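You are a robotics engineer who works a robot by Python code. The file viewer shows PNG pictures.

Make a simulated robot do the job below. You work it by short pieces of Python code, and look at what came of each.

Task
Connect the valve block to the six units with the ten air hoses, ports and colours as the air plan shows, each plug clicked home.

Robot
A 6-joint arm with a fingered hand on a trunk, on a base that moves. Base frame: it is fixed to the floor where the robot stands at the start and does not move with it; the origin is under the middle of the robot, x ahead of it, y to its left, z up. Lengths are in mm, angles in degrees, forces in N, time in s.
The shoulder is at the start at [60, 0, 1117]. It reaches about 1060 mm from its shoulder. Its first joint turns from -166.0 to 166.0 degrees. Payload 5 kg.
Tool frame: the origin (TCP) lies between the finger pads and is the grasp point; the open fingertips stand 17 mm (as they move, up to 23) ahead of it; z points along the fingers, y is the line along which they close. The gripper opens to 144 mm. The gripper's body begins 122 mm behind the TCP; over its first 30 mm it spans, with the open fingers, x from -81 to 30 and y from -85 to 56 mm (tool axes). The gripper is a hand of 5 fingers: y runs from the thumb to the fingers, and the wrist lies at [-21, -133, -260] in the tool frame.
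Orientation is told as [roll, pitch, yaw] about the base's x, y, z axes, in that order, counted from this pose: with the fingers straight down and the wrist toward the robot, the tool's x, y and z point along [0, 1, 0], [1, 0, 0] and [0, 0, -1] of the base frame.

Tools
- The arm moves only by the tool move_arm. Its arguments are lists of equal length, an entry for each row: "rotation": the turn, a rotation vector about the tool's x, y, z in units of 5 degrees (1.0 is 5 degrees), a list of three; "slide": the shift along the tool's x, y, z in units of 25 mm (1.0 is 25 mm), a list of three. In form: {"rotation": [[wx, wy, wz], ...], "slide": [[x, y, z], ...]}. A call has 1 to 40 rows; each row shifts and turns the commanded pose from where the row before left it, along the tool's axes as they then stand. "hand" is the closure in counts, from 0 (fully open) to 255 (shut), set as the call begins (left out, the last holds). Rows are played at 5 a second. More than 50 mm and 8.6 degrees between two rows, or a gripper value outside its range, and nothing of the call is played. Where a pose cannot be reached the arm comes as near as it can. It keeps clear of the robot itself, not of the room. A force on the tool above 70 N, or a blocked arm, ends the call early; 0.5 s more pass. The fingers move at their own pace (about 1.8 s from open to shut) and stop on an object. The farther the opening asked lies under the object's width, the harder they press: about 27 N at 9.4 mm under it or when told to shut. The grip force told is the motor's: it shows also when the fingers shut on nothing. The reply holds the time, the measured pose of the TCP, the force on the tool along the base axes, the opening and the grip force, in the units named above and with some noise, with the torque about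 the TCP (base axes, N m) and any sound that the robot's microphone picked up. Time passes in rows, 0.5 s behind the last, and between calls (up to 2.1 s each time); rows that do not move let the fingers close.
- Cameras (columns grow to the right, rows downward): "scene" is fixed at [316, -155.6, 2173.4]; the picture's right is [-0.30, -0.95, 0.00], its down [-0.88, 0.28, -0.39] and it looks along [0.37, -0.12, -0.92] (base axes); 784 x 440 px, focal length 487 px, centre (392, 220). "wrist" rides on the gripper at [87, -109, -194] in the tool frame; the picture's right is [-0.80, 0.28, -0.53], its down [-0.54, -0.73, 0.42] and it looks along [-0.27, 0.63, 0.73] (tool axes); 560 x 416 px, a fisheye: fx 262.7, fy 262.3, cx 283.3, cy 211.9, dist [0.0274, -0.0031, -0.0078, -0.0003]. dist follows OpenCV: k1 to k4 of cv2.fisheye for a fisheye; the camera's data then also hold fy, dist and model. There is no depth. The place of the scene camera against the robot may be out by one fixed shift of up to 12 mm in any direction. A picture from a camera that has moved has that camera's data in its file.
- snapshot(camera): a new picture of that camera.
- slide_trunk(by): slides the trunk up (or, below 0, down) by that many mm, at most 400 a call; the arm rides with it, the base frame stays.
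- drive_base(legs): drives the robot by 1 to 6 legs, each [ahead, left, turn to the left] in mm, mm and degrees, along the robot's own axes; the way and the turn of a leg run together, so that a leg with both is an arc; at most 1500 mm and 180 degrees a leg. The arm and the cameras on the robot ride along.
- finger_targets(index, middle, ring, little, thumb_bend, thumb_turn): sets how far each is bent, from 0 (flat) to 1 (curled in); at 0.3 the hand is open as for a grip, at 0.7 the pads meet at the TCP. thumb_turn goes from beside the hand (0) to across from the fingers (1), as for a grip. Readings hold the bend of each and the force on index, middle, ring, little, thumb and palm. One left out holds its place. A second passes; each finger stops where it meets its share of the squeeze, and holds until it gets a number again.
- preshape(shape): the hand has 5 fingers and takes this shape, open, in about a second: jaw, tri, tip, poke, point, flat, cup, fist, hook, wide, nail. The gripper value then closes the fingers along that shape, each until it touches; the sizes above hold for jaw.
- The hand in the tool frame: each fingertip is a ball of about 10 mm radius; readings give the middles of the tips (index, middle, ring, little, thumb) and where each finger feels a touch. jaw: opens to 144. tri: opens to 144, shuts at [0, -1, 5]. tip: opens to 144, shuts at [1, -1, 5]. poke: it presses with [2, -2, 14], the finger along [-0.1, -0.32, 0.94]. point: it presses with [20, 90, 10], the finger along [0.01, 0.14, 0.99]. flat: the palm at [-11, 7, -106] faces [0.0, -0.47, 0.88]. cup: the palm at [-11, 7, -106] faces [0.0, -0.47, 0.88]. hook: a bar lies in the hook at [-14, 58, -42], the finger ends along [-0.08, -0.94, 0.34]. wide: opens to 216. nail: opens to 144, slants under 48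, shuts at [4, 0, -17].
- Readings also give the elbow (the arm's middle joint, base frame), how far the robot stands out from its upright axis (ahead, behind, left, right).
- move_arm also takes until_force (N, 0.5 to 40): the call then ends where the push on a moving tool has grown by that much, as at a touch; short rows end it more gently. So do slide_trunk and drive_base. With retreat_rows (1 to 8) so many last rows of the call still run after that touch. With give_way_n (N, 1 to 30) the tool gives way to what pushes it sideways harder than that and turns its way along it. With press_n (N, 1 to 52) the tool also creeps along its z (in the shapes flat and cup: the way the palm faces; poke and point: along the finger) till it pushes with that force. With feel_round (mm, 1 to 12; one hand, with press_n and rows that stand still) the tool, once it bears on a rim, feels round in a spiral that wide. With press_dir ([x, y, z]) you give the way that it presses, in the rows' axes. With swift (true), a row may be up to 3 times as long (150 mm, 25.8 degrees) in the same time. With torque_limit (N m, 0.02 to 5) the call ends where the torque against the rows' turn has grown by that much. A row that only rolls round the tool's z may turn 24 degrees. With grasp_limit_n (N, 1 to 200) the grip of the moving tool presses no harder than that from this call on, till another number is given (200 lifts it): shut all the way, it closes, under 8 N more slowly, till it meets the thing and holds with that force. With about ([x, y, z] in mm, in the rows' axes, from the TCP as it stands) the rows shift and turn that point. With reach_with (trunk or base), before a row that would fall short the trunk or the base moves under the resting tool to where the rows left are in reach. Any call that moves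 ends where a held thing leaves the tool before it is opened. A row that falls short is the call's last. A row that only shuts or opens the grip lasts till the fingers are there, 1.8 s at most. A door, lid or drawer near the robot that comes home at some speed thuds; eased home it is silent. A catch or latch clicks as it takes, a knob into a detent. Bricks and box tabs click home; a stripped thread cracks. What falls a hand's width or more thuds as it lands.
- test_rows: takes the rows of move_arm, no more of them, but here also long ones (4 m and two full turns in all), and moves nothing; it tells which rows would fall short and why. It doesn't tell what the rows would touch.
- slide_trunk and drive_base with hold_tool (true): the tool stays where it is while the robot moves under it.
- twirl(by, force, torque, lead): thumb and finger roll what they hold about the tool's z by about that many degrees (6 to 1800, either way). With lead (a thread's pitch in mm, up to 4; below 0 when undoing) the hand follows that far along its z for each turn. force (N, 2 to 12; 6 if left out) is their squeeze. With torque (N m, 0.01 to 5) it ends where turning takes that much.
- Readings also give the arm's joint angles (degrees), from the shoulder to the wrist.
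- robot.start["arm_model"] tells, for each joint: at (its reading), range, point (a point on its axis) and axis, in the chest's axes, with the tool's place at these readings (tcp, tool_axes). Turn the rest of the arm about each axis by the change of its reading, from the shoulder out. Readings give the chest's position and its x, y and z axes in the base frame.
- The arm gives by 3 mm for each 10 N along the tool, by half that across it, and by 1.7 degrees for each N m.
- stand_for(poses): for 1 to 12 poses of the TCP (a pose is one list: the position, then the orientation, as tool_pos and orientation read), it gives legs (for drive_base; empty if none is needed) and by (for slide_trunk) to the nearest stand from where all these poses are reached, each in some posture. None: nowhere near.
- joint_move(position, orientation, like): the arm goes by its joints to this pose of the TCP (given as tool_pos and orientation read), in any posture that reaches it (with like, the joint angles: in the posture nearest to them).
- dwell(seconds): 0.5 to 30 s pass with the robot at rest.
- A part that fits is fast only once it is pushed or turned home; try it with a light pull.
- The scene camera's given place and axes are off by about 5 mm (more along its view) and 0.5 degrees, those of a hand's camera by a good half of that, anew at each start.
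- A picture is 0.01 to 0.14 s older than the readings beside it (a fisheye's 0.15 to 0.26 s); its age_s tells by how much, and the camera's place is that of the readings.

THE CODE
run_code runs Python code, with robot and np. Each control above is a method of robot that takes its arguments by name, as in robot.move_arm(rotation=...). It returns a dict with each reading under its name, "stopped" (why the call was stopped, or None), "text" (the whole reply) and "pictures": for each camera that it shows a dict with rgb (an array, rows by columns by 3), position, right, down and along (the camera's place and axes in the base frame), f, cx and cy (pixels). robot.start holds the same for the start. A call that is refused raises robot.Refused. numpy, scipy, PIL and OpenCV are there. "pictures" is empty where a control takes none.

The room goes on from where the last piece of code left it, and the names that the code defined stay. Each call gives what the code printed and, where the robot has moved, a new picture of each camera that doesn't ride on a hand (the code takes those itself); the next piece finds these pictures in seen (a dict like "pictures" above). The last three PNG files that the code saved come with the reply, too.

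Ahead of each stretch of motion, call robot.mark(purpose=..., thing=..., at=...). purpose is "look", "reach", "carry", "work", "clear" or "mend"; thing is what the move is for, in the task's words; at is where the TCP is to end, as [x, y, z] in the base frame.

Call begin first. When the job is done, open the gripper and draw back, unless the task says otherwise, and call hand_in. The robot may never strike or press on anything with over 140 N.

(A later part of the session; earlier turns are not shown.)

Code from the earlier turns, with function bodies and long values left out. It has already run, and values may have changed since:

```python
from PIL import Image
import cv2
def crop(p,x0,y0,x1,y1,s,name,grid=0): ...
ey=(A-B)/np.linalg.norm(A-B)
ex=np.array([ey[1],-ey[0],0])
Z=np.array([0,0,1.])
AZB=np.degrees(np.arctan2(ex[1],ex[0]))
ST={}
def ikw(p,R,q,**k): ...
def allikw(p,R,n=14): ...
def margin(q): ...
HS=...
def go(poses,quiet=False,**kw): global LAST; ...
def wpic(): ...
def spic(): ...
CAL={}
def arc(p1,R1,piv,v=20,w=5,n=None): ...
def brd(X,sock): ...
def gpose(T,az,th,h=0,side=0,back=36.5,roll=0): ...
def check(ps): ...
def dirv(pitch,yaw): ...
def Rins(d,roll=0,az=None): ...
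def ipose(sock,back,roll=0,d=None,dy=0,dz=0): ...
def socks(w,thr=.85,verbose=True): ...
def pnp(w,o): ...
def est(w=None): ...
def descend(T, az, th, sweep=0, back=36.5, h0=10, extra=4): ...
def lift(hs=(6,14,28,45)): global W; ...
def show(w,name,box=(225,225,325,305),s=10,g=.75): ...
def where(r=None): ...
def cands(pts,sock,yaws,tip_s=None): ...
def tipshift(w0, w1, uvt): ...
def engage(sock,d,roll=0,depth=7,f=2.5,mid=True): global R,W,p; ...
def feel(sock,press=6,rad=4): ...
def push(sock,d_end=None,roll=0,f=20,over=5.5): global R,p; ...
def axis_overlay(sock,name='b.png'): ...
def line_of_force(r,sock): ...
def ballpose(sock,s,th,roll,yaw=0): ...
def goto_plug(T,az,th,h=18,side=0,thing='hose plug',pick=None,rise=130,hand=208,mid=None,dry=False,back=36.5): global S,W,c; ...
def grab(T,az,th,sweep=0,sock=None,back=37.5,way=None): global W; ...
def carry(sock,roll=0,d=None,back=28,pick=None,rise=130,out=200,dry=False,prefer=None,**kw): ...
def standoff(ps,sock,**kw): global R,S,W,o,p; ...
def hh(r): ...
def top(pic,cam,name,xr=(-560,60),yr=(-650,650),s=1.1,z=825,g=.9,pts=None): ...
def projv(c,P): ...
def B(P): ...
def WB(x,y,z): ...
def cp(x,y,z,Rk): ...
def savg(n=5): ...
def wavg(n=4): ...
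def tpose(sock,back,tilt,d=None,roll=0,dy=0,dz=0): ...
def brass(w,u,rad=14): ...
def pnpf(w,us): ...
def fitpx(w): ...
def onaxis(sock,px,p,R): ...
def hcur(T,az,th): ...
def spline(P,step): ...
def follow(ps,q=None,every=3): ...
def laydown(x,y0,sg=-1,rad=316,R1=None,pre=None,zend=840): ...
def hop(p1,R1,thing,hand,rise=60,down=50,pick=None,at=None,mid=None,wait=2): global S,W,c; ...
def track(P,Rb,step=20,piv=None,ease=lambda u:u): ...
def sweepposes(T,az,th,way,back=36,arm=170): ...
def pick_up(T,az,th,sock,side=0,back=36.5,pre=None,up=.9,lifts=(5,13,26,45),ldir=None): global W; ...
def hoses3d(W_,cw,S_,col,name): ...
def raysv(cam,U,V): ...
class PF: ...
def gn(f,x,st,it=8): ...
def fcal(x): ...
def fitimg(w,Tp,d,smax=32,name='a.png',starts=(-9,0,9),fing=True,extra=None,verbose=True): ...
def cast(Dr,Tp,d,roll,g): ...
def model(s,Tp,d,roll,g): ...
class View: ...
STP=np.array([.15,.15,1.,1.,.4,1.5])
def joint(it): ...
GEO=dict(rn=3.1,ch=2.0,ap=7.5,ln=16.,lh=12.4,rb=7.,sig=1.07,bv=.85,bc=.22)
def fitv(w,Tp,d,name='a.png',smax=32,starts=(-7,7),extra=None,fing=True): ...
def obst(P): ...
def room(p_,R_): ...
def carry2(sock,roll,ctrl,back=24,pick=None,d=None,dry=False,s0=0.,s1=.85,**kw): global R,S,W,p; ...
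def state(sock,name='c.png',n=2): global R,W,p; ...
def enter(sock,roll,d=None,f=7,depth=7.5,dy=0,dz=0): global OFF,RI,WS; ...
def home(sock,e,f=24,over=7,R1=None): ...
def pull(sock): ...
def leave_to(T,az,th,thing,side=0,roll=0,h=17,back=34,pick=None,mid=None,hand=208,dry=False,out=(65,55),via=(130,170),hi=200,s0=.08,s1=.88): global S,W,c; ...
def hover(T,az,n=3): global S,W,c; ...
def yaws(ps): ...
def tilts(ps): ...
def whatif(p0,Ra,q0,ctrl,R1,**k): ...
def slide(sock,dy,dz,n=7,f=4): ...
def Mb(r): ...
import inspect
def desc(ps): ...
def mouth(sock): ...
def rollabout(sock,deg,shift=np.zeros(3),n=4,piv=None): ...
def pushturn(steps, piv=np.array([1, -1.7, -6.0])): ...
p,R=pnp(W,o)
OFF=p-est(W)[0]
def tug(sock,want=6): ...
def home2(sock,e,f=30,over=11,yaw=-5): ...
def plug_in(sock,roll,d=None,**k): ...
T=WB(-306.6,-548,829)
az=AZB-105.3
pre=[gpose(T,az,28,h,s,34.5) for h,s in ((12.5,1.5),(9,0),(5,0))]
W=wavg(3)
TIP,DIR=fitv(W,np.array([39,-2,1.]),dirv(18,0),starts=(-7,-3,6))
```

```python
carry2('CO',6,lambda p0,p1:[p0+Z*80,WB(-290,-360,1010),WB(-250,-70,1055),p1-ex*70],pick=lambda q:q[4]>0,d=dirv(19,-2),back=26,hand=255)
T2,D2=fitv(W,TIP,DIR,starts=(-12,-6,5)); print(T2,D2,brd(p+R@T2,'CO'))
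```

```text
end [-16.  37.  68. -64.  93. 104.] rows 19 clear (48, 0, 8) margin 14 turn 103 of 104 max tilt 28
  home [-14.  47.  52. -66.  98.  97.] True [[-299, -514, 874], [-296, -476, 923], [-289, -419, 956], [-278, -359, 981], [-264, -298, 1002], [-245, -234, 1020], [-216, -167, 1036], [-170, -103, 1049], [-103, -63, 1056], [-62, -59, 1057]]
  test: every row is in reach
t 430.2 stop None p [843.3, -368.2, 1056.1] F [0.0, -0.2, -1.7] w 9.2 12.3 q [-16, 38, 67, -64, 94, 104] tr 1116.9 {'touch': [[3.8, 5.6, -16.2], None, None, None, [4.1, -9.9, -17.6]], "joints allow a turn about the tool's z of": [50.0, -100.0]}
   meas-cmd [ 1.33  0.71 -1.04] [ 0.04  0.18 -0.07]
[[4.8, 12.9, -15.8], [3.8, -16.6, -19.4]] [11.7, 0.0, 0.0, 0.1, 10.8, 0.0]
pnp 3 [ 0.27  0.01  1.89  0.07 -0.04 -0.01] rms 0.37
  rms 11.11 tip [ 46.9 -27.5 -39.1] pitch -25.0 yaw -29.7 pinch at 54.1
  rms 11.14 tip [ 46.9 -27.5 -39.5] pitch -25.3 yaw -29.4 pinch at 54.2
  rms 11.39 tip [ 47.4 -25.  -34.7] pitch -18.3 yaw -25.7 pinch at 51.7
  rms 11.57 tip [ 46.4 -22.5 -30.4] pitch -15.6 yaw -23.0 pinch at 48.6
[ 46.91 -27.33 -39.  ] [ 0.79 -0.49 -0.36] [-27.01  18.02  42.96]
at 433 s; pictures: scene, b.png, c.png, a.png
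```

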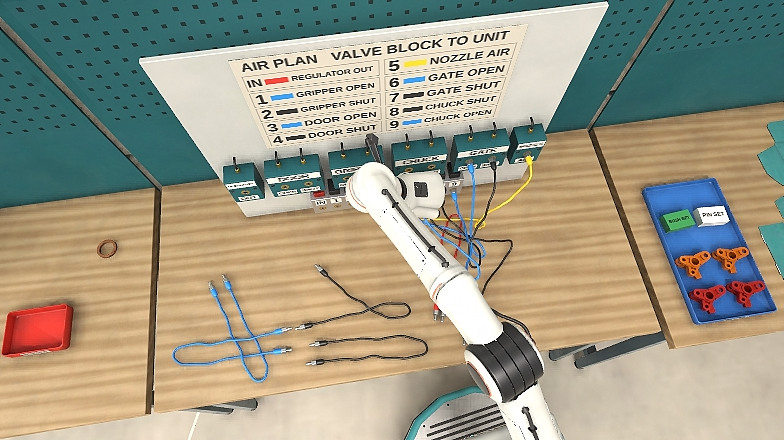

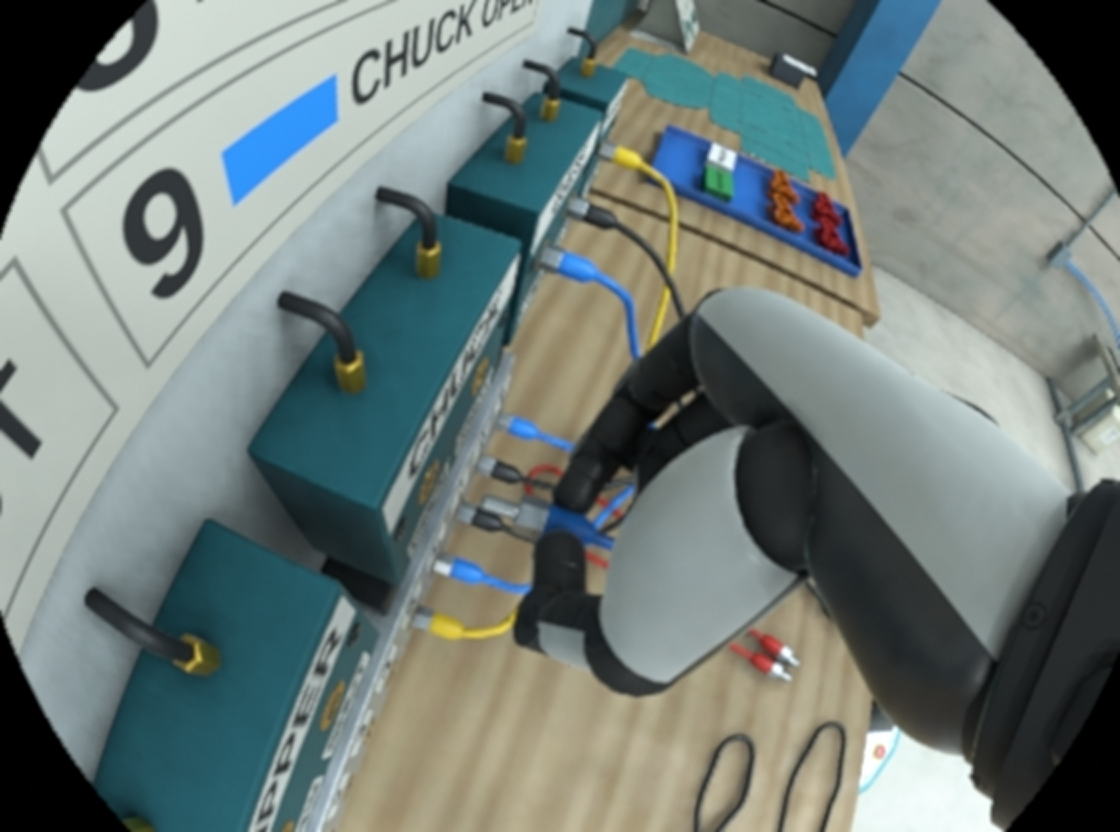

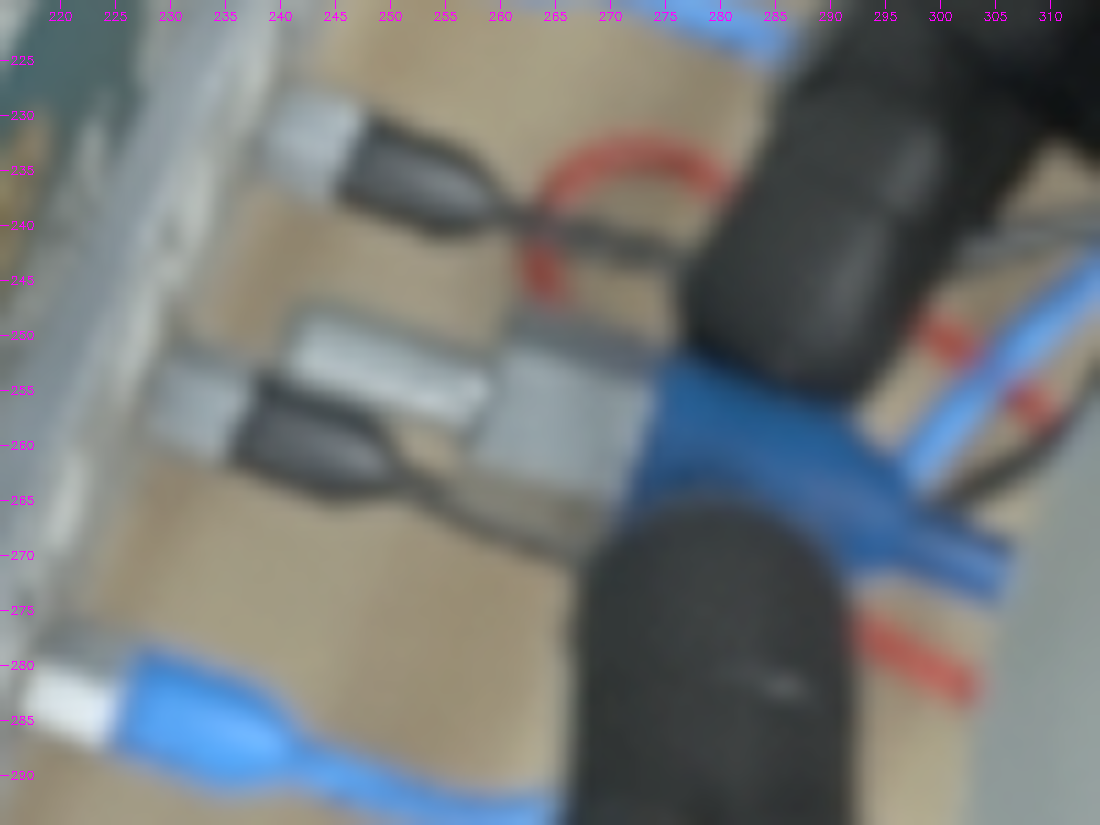

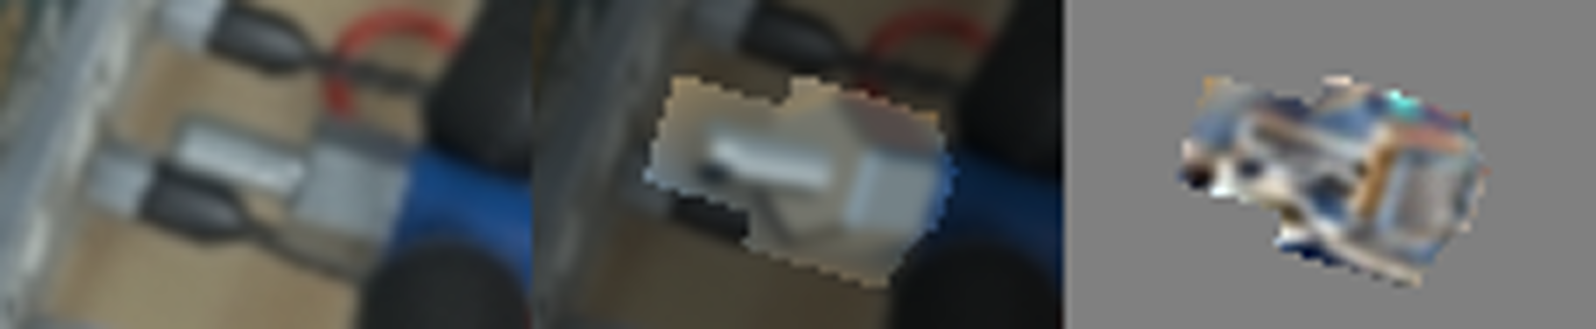

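```python
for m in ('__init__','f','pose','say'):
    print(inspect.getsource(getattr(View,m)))
print(GEO,STP)
v=View(W,TIP,DIR,32); print(type(v.pf))
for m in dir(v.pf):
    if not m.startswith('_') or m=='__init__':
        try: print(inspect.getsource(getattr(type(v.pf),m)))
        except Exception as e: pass
W=wavg(8); show(W,'c.png',(232,238,312,282),14,g=.8)
```

```text
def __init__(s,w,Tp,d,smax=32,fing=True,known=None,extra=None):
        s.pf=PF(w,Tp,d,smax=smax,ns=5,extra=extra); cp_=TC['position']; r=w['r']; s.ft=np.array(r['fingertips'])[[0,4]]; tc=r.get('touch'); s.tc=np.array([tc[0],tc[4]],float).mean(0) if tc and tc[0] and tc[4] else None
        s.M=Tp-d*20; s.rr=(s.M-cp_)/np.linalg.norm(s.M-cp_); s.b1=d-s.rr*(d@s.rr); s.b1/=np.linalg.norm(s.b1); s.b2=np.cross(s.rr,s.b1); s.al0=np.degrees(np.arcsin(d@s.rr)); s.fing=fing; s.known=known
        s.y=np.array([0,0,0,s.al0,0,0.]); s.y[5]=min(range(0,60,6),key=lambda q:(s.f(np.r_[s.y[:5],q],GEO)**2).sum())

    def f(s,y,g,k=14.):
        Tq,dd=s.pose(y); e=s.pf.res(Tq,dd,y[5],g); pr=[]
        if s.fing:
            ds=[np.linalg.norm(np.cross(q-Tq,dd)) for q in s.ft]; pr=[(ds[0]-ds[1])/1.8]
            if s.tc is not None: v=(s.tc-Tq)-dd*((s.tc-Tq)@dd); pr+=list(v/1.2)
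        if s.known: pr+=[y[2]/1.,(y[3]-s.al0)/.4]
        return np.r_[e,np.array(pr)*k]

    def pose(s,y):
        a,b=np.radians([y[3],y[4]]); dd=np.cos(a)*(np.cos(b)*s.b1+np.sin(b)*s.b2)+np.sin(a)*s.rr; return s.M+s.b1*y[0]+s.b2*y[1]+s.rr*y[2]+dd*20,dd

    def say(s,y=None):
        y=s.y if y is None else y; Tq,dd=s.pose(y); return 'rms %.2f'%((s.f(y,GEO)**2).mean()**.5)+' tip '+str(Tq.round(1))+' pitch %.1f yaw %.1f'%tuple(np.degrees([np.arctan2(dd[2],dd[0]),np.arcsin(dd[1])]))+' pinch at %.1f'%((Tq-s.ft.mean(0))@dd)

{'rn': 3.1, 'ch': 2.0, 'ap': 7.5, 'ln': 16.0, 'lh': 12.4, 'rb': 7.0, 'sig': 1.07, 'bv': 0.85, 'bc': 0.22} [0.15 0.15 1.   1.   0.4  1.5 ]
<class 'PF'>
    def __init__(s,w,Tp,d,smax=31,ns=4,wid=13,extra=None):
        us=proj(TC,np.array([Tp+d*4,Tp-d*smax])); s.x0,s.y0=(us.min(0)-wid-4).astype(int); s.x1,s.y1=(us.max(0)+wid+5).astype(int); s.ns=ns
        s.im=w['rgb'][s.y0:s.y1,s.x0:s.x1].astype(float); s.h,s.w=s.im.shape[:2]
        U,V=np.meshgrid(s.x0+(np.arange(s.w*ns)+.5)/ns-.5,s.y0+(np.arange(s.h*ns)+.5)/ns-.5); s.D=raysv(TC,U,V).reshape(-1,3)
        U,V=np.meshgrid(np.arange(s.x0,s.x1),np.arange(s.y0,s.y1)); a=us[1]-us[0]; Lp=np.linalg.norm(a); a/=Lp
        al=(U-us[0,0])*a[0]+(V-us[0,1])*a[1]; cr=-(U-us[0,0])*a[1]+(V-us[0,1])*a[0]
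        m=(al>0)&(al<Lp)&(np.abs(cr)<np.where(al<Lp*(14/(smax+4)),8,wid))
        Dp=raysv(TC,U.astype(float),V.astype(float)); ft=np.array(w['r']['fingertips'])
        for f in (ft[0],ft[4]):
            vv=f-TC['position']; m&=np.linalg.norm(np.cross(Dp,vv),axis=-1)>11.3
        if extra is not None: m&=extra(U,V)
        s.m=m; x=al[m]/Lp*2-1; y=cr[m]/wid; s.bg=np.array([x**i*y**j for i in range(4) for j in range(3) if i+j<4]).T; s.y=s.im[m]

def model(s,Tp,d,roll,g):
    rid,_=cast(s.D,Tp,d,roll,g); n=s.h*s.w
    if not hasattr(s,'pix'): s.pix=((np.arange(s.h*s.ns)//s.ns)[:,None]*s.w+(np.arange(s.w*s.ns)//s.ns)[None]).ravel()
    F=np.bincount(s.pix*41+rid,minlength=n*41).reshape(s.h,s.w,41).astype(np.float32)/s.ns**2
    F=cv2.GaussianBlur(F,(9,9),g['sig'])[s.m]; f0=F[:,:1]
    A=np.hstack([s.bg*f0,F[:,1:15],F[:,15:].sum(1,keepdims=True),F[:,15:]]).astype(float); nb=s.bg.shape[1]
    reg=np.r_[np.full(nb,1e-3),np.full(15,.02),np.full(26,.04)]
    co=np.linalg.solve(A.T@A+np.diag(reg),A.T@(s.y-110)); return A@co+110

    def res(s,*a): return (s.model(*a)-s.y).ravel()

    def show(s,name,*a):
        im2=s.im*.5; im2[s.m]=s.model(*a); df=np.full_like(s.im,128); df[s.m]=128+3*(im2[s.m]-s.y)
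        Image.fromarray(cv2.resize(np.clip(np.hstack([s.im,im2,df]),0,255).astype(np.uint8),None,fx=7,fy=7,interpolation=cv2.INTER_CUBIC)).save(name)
at 440 s; pictures: c.png
```

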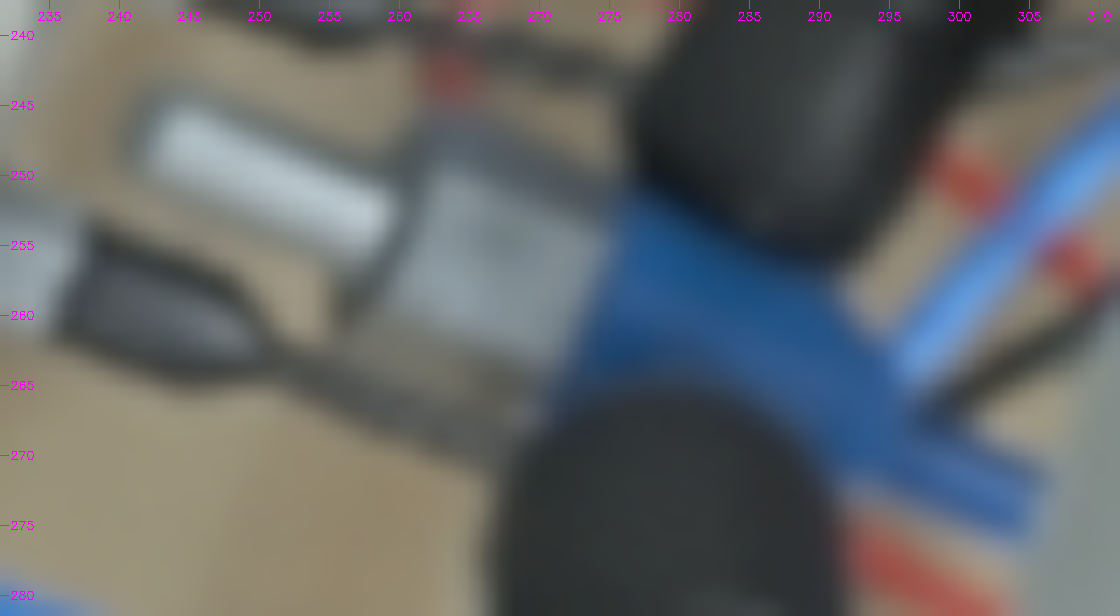

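```python
W=wpic(); r=W['r']; print(r['clock'],r['grip_width'],r['gripper_force'],r['touch'],np.array(r['fingertips'])[[0,4]],r['finger forces'])
show(W,'c.png',(232,234,312,284),14,g=.8)
def msk(U,V): return ~((V>250.5+(U-236)*.42)&(U<258))&~((V>264+(U-256)*.3)&(U>=256))&~((V<246)&(U>258))&~(V<241.5)
T2,D2=fitv(W,np.array([41.5,-6,-10.]),dirv(8,-4),starts=(-6,6),extra=msk)
```

```text
430.2 9.2 12.3 [[3.8, 5.6, -16.2], None, None, None, [4.1, -9.9, -17.6]] [[  4.8  12.9 -15.8]
 [  3.8 -16.6 -19.4]] [11.7, 0.0, 0.0, 0.1, 10.8, 0.0]
  rms 7.01 tip [ 42.4  -7.9 -14.2] pitch 3.0 yaw -6.2 pinch at 38.6
  rms 7.01 tip [ 42.4  -7.9 -14.3] pitch 3.2 yaw -6.0 pinch at 38.7
  rms 7.02 tip [ 42.5  -8.1 -14.6] pitch 3.4 yaw -6.2 pinch at 38.8
at 443 s; pictures: c.png, a.png
```

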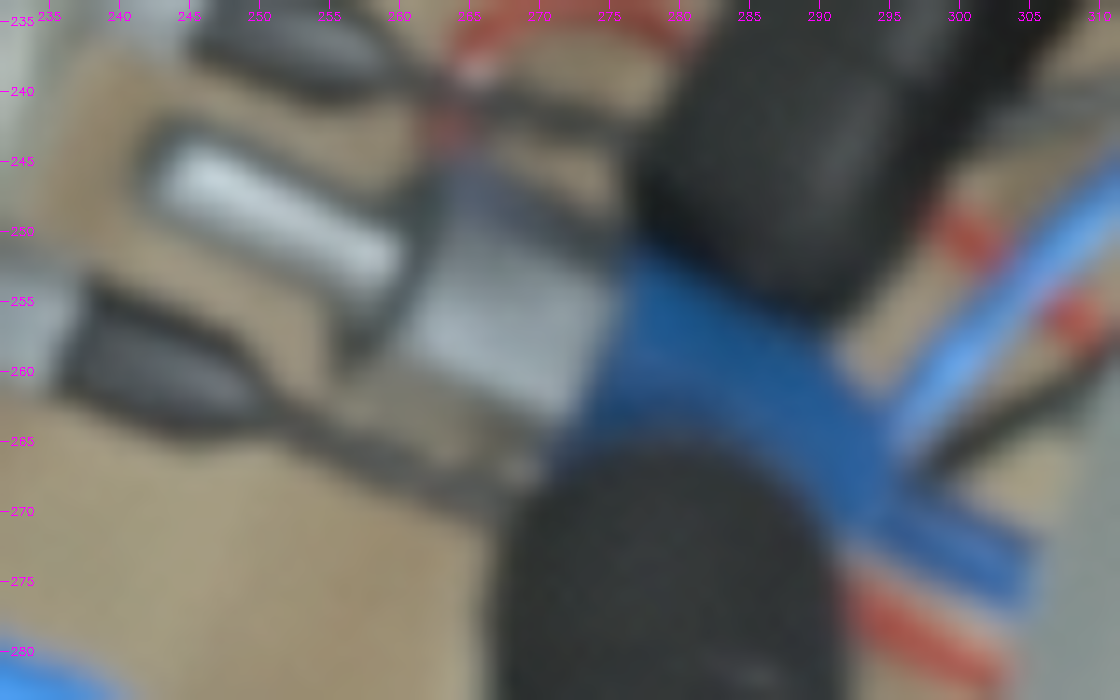

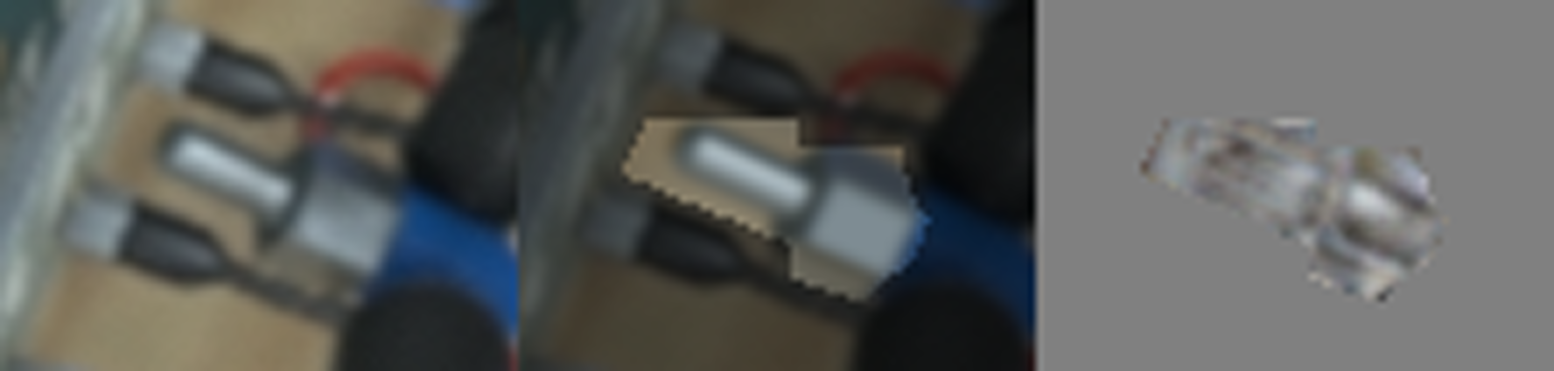

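```python
PV=np.array([3.9,-3.8,-16.3])   # plug axis at the pinch
def tipof(pitch,yaw=-6,L=38.7): return PV+dirv(pitch,yaw)*L
print(tipof(3.1))
for ro in (55,70,80):
  for th in (6,10,14):
    R1=Rins(dirv(th,-6),ro)
    for dep in (6,22):
        p1=CAL['P']['CO']+ex*(dep-38.7)-R1@PV; q,ok=ikw(p1,R1,ST['q']); print(ro,th,dep,q.round(),ok,room(p1,R1),B(p1+R1@HS[0,:3]).round())
```

```text
[ 42.33  -7.85 -14.22]
55 6 6 [  5.  45.  54. -11.  95.  70.] True [-9. 64. 66. 43. 12. 62. 16. 87. 85. 44. 12. 23. 22.] [  41. -151. 1254.]
55 6 22 [  5.  49.  47. -12.  99.  69.] True [-17.  48.  50.  31.  -3.  46.  -0.  71.  69.  28.   2.   7.   6.] [  57. -151. 1254.]
55 10 6 [ 5. 41. 60. -8. 88. 75.] True [ 4. 81. 78. 50. 19. 68. 21. 92. 87. 45. 17. 25. 23.] [  28. -153. 1258.]
55 10 22 [  5.  45.  54. -10.  91.  75.] True [-12.  65.  62.  38.   4.  52.   5.  76.  71.  29.   5.   9.   7.] [  44. -153. 1258.]
55 14 6 [ 4. 38. 66. -6. 81. 80.] True [18. 97. 91. 57. 26. 74. 25. 96. 89. 47. 21. 27. 25.] [  15. -155. 1261.]
55 14 22 [ 4. 41. 60. -7. 83. 80.] True [ 2. 81. 75. 44. 10. 58.  9. 80. 73. 31.  8. 11.  9.] [  31. -155. 1261.]
70 6 6 [10. 45. 58.  5. 94. 61.] True [-9. 64. 54. 27. 12. 61. 16. 87. 85. 44.  7. 23. 22.] [  41. -195. 1224.]
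70 6 22 [10. 49. 52.  4. 96. 62.] True [-17.  48.  40.  14.  -4.  45.  -0.  71.  69.  28.  -7.   7.   6.] [  57. -195. 1224.]
70 10 6 [10. 42. 64.  9. 87. 65.] True [ 4. 81. 65. 36. 19. 68. 21. 92. 87. 45. 12. 25. 23.] [  28. -198. 1226.]
70 10 22 [10. 45. 58.  7. 89. 66.] True [-12.  65.  51.  22.   3.  52.   5.  76.  71.  29.  -3.   9.   7.] [  44. -198. 1226.]
70 14 6 [10. 39. 69. 11. 80. 69.] True [18. 97. 77. 44. 26. 74. 25. 96. 89. 47. 17. 27. 25.] [  15. -201. 1229.]
70 14 22 [10. 42. 64. 10. 82. 70.] True [ 2. 81. 63. 30. 10. 58.  9. 80. 73. 31.  2. 11.  9.] [  31. -201. 1229.]
80 6 6 [13. 47. 60. 15. 95. 55.] True [-9. 64. 42. 19. 12. 54. 16. 87. 85. 44.  5. 23. 22.] [  41. -220. 1197.]
80 6 22 [13. 51. 54. 14. 97. 55.] True [-17.  48.  27.   4.  -4.  43.  -0.  71.  69.  28. -11.   7.   6.] [  57. -220. 1197.]
80 10 6 [13. 44. 66. 18. 88. 58.] True [ 4. 79. 52. 29. 19. 62. 21. 92. 87. 45. 10. 25. 23.] [  28. -223. 1199.]
80 10 22 [13. 47. 60. 17. 90. 59.] True [-12.  65.  39.  13.   3.  51.   5.  76.  71.  29.  -6.   9.   7.] [  44. -223. 1199.]
80 14 6 [12. 41. 71. 22. 82. 61.] True [18. 93. 62. 38. 26. 69. 25. 96. 89. 47. 15. 27. 25.] [  15. -226. 1201.]
80 14 22 [12. 44. 66. 20. 84. 62.] True [ 2. 80. 49. 23. 10. 58.  9. 80. 73. 31. -1. 11.  9.] [  31. -226. 1201.]
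at 443 s; pictures: none, as the robot has not moved
```

```python
TIP=tipof(0.); DIR=dirv(10,-6)
p1,R1=ipose('CO',15,70); ps=arc(p1,R1,PV,v=20,w=8)
print(len(ps),[int(room(*x).min()) for x in ps],check(ps))
robot.mark(purpose='mend',thing='blue hose plug pivoting in the grip',at=p1.round().tolist())
r=go(ps,grasp_limit_n=13); print(np.array(r['fingertips'])[[0,4]].tolist(),r['finger forces'])
W=wpic(); W2=wpic()
crop(W2,0,0,560,416,2,'b.png'); show(W2,'c.png',(215,220,315,295),11)
o=socks(W,.74); p,R=pnp(W,o); ST['p'],ST['R']=p,R
T1,D1=fitv(W,tipof(-2),dirv(-2,-6),starts=(6,)); T2,D2=fitv(W2,T1,D1,starts=(6,)); print(brd(p+R@T1,'CO'),brd(p+R@T2,'CO'),W.get('age_s'),[k for k in W2])
```

```text
test: every row is in reach
9 [52, 51, 50, 49, 45, 39, 34, 30, 25] True
t 447.8 stop None p [852.7, -348.0, 1058.4] F [-0.4, 0.7, -0.4] w 8.6 5.9 q [10, 38, 71, 10, 84, 65] tr 1117.5 {'touch': [[4.4, 6.1, -16.4], None, None, None, [4.0, -9.2, -18.4]], "joints allow a turn about the tool's z of": [50.0, -180.0]}
   meas-cmd [ 0.33 -1.98 -0.09] [ 0.04 -0.03  0.16]
[[4.8, 12.9, -15.8], [3.0, -16.8, -17.6]] [11.3, 0.1, 0.0, 0.1, 11.1, 0.0]

  rms 6.81 tip [40.3 -6.2 -7.8] pitch 9.2 yaw -5.0 pinch at 37.6
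  rms 6.84 tip [40.2 -5.7 -7. ] pitch 9.3 yaw -4.8 pinch at 37.5
  rms 8.54 tip [38.2 -9.5 -3.8] pitch 25.5 yaw -14.3 pinch at 37.3
  rms 8.59 tip [37.6 -8.8 -2.7] pitch 28.5 yaw -12.9 pinch at 37.0
[-15.67   6.42  -4.69] [-16.85  11.73  -3.  ] 0.241 ['position', 'right', 'down', 'along', 'f', 'cx', 'cy', 'fy', 'dist', 'model', 'age_s', 'rgb', 'cmd', 'r']
at 449 s; pictures: scene, b.png, c.png, a.png
```

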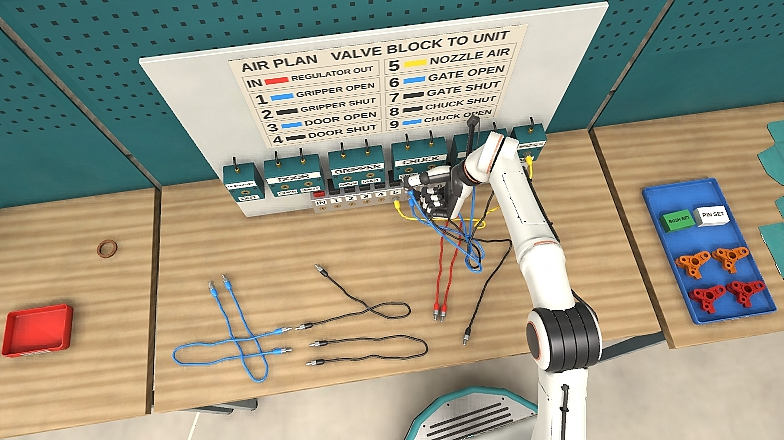

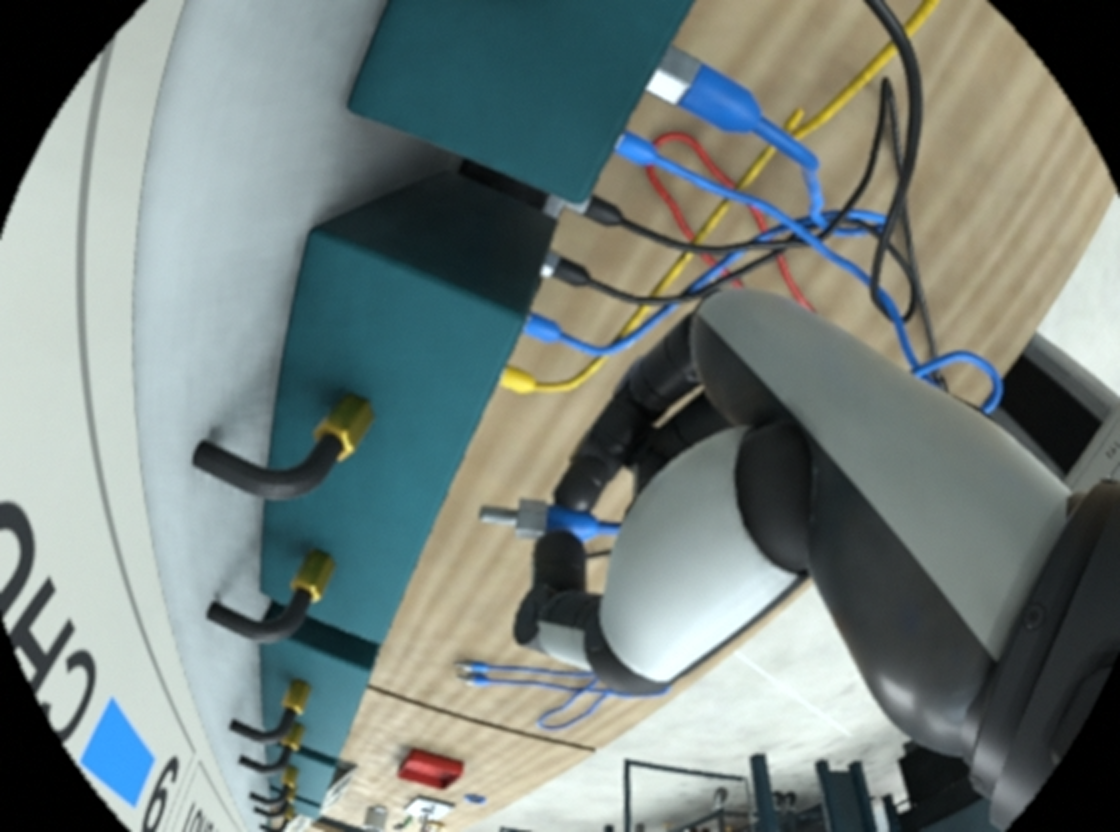

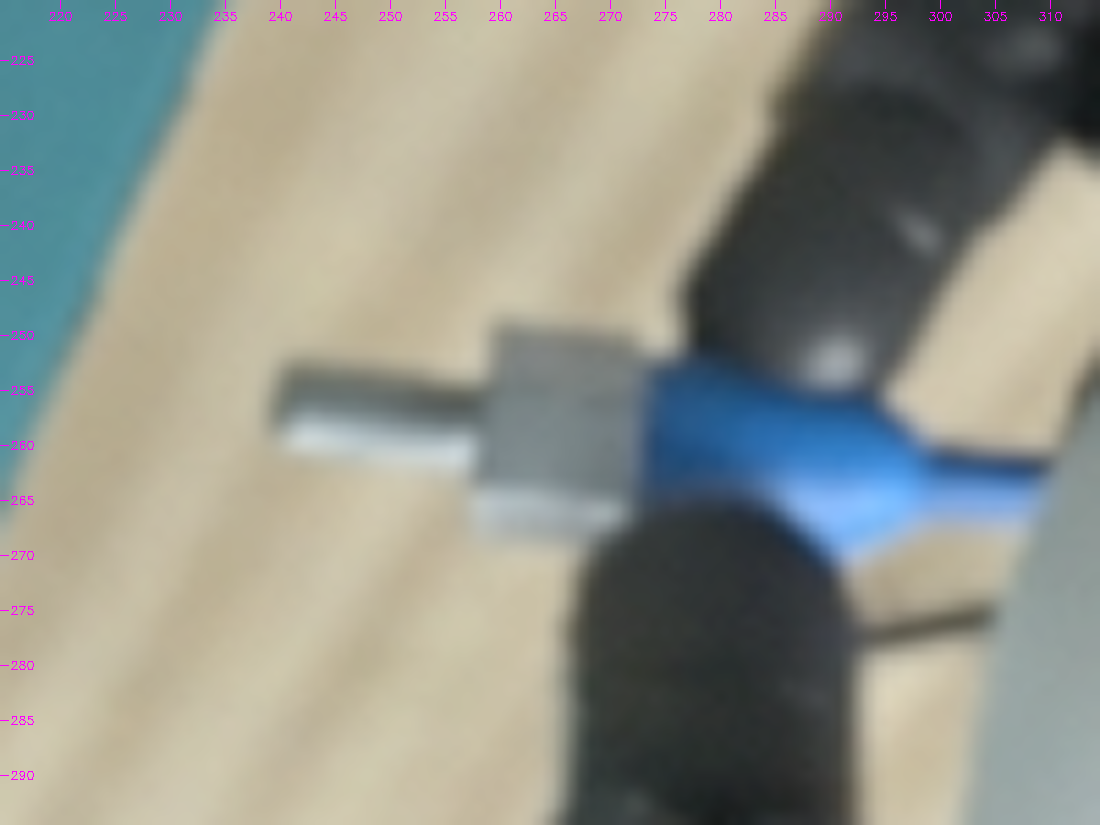

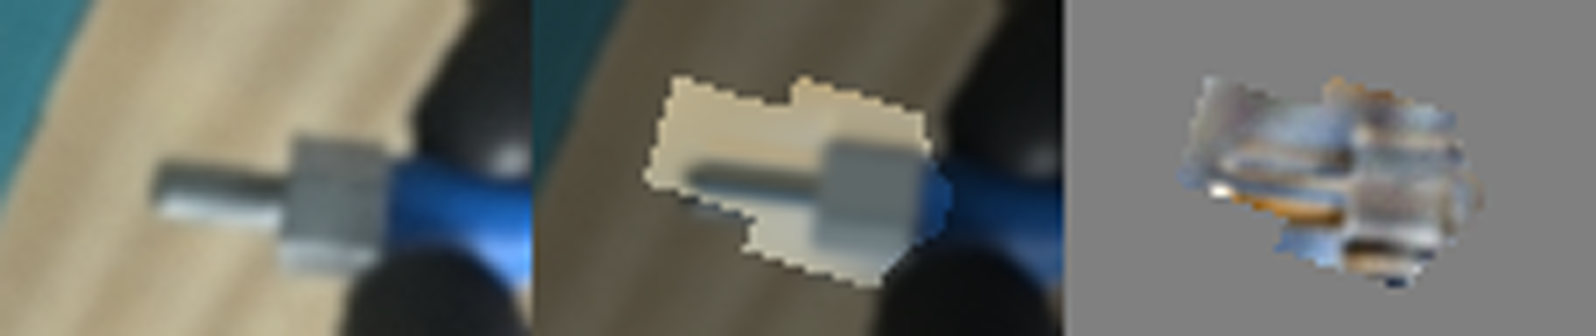

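```python
Ws=[wpic() for _ in range(3)]
ims=[cv2.resize(np.clip(255*(w['rgb'][232:288,228:318]/255.)**.8,0,255).astype(np.uint8),None,fx=6,fy=6,interpolation=cv2.INTER_CUBIC) for w in [W,W2]+Ws]
ims.append(ims[-1]*0)
Image.fromarray(np.vstack([np.hstack(ims[:3]),np.hstack(ims[3:])])).save('c.png')
S=spic(); crop(S,380,140,520,290,7,'b.png',10)
```

```text
at 454 s; pictures: c.png, b.png
```

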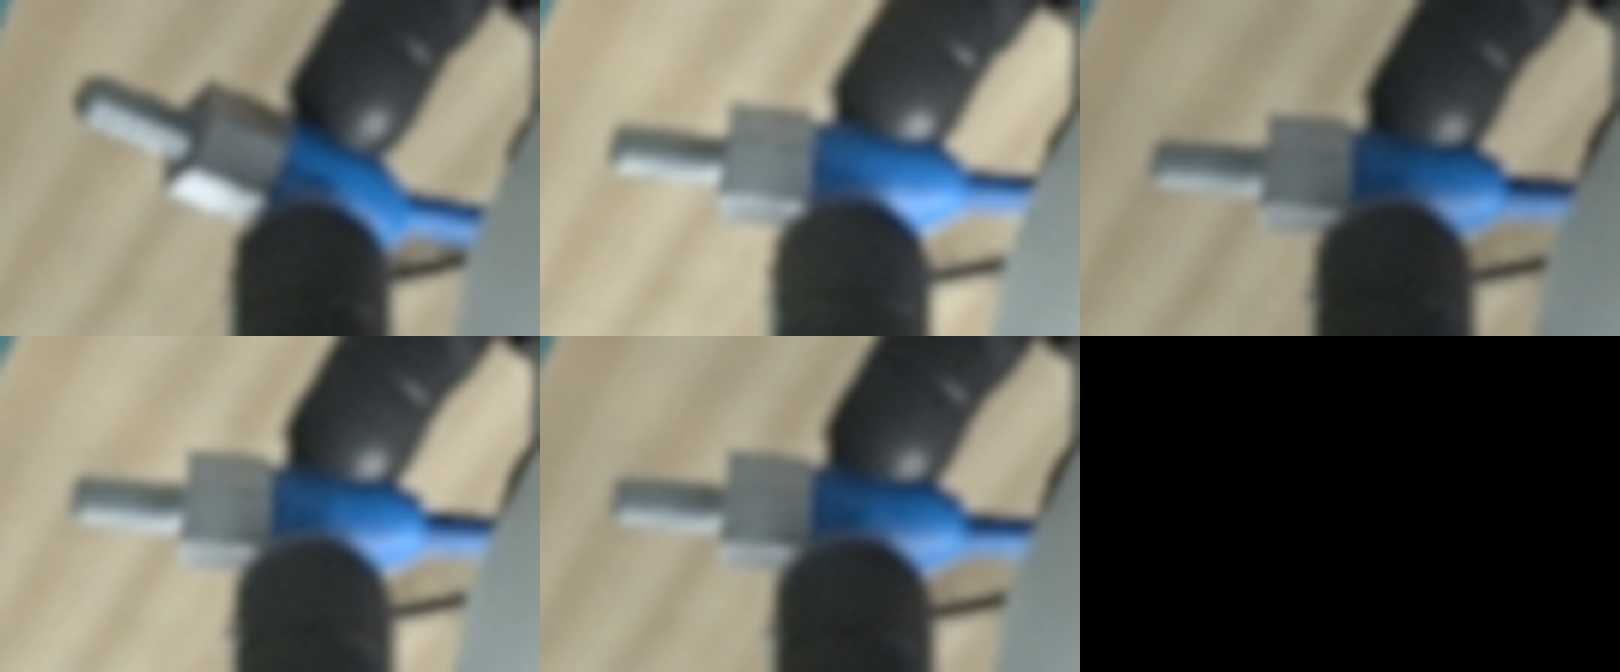

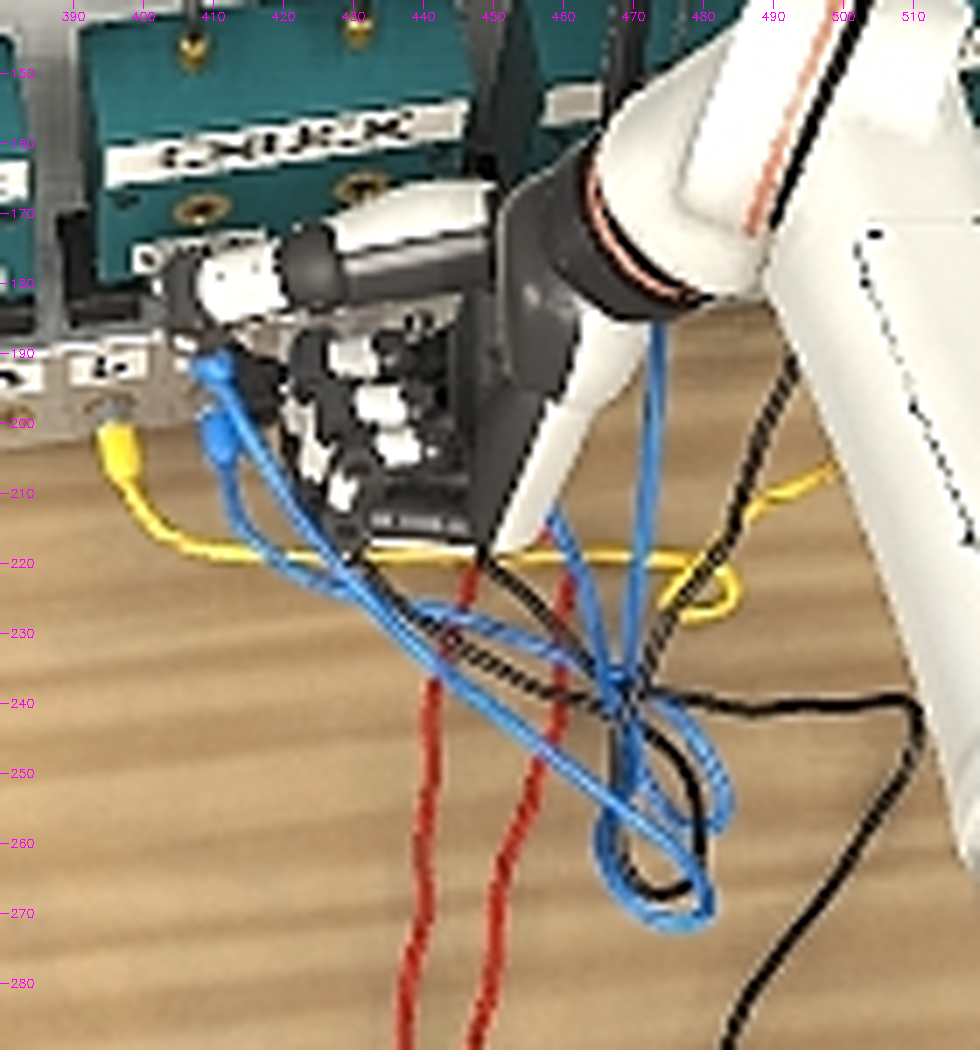

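```python
W=Ws[-1]; T2,D2=fitv(W,tipof(32,-12,37.5),dirv(32,-12),starts=(-8,8)); print(T2,D2)
pit=np.degrees(np.arctan2(D2[2],D2[0])); ya=np.degrees(np.arcsin(D2[1])); print(pit,ya)
TIP=T2; DIR=dirv(min(pit,30),ya)
p1,R1=ipose('CO',13,46); ps=arc(p1,R1,PV,v=20,w=6)
print(len(ps),[int(room(*x).min()) for x in ps],check(ps),room(p1+ex*35,R1),ikw(p1+ex*35,R1,ST['q']))
```

```text
rms 5.87 tip [ 34.9 -11.5   1.9] pitch 28.3 yaw -14.7 pinch at 37.3
  rms 5.88 tip [ 35.4 -12.2   0.6] pitch 25.8 yaw -15.9 pinch at 37.3
  rms 5.88 tip [ 35.  -11.5   1.8] pitch 27.8 yaw -14.9 pinch at 37.4
[ 35.09 -11.71   1.42] [ 0.86 -0.26  0.44]
27.315526528290995 -15.16466868614155
  test: every row is in reach
6 [33, 38, 41, 43, 42, 41] True [ 28. 105.  94.  65.  31.  71.  28.  91.  77.  36.  17.  21.   6.] (array([ -2.25,  37.84,  63.52, -22.21,  78.99, 107.45]), True)
at 454 s; pictures: scene, a.png
```

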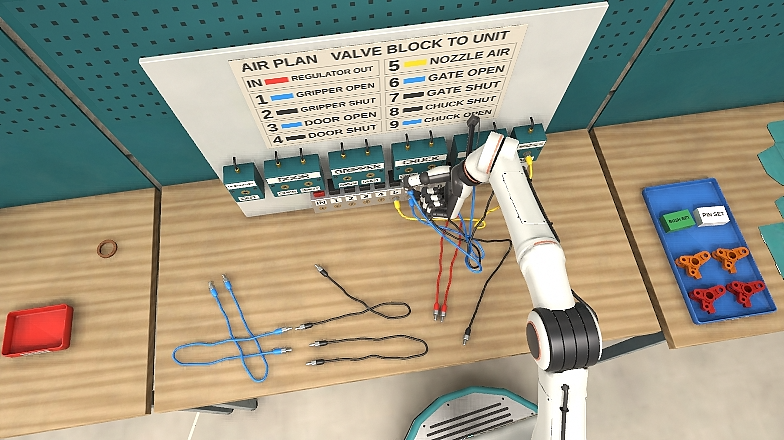

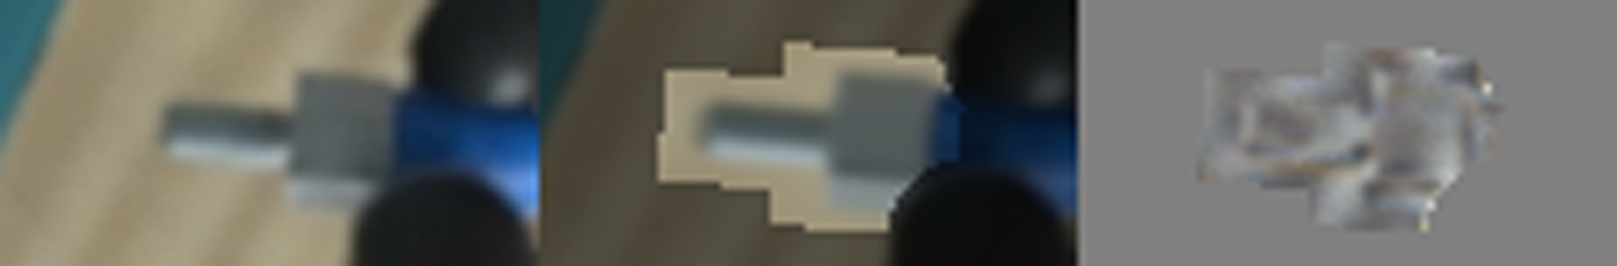

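```python
r=go(ps+[ps[-1]]); print(np.array(r['fingertips'])[[0,4]].tolist(),r['finger forces'])
Ws=[wpic() for _ in range(3)]; W=Ws[-1]
def strip(Ws,name='c.png'):
    ims=[cv2.resize(np.clip(255*(w['rgb'][228:290,218:308]/255.)**.8,0,255).astype(np.uint8),None,fx=6,fy=6,interpolation=cv2.INTER_CUBIC) for w in Ws]
    Image.fromarray(np.hstack(ims)).save(name)
strip(Ws); crop(W,0,0,560,416,2,'b.png')
o=socks(W,.74); p,R=pnp(W,o); ST['p'],ST['R']=p,R
for w in (Ws[0],Ws[-1]):
    T2,D2=fitv(w,TIP,DIR,starts=(-7,7)); print(brd(p+R@T2,'CO'),(R@D2)@np.array([ex,ey,Z]).T)
```

```text
t 455.3 stop None p [857.9, -358.7, 1055.3] F [0.6, -0.5, -0.4] w 6.6 13.1 q [-3, 31, 74, -21, 74, 110] tr 1117.5 {'touch': [[4.0, 8.9, -15.8], None, None, None, [3.8, -9.0, -16.6]], "joints allow a turn about the tool's z of": [120.0, -60.0]}
   meas-cmd [-0.3   0.45 -2.26] [ 0.05  0.02 -0.25]
[[5.5, 12.1, -15.5], [1.1, -16.4, -18.1]] [12.2, 0.0, 0.1, 0.0, 11.8, 0.1]
  GrO [-0.2  0.4] 0.78;  GrS [-0.3  0.4] 0.83;  CO [-0.2  0.8] 0.88;  CS [-0.3  1.5] 0.84;  L3 [4.  6.2] 0.43;  L4 [ 2.7 -0.1] 0.56;
pnp 4 [-0.47 -1.07  0.65 -0.06 -0.01  0.03] rms 0.11
  rms 13.44 tip [ 34.5 -11.3   2.2] pitch 29.4 yaw -14.3 pinch at 37.6
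  rms 13.44 tip [ 34.6 -11.6   1.8] pitch 30.1 yaw -14.0 pinch at 37.6
  rms 13.47 tip [ 34.1 -11.1   2.3] pitch 31.9 yaw -12.8 pinch at 37.4
[-14.31  -0.54  -1.57] [ 1.    0.02 -0.05]
  rms 13.15 tip [ 34.9 -11.9   0.6] pitch 25.6 yaw -16.1 pinch at 37.3
  rms 13.16 tip [ 34.1 -11.    1.6] pitch 32.4 yaw -12.0 pinch at 36.9
  rms 13.19 tip [ 34.3 -11.1   1.9] pitch 30.5 yaw -13.2 pinch at 37.3
[-14.59  -0.97  -1.01] [ 1.    0.01 -0.04]
at 457 s; pictures: scene, c.png, b.png, a.png
```

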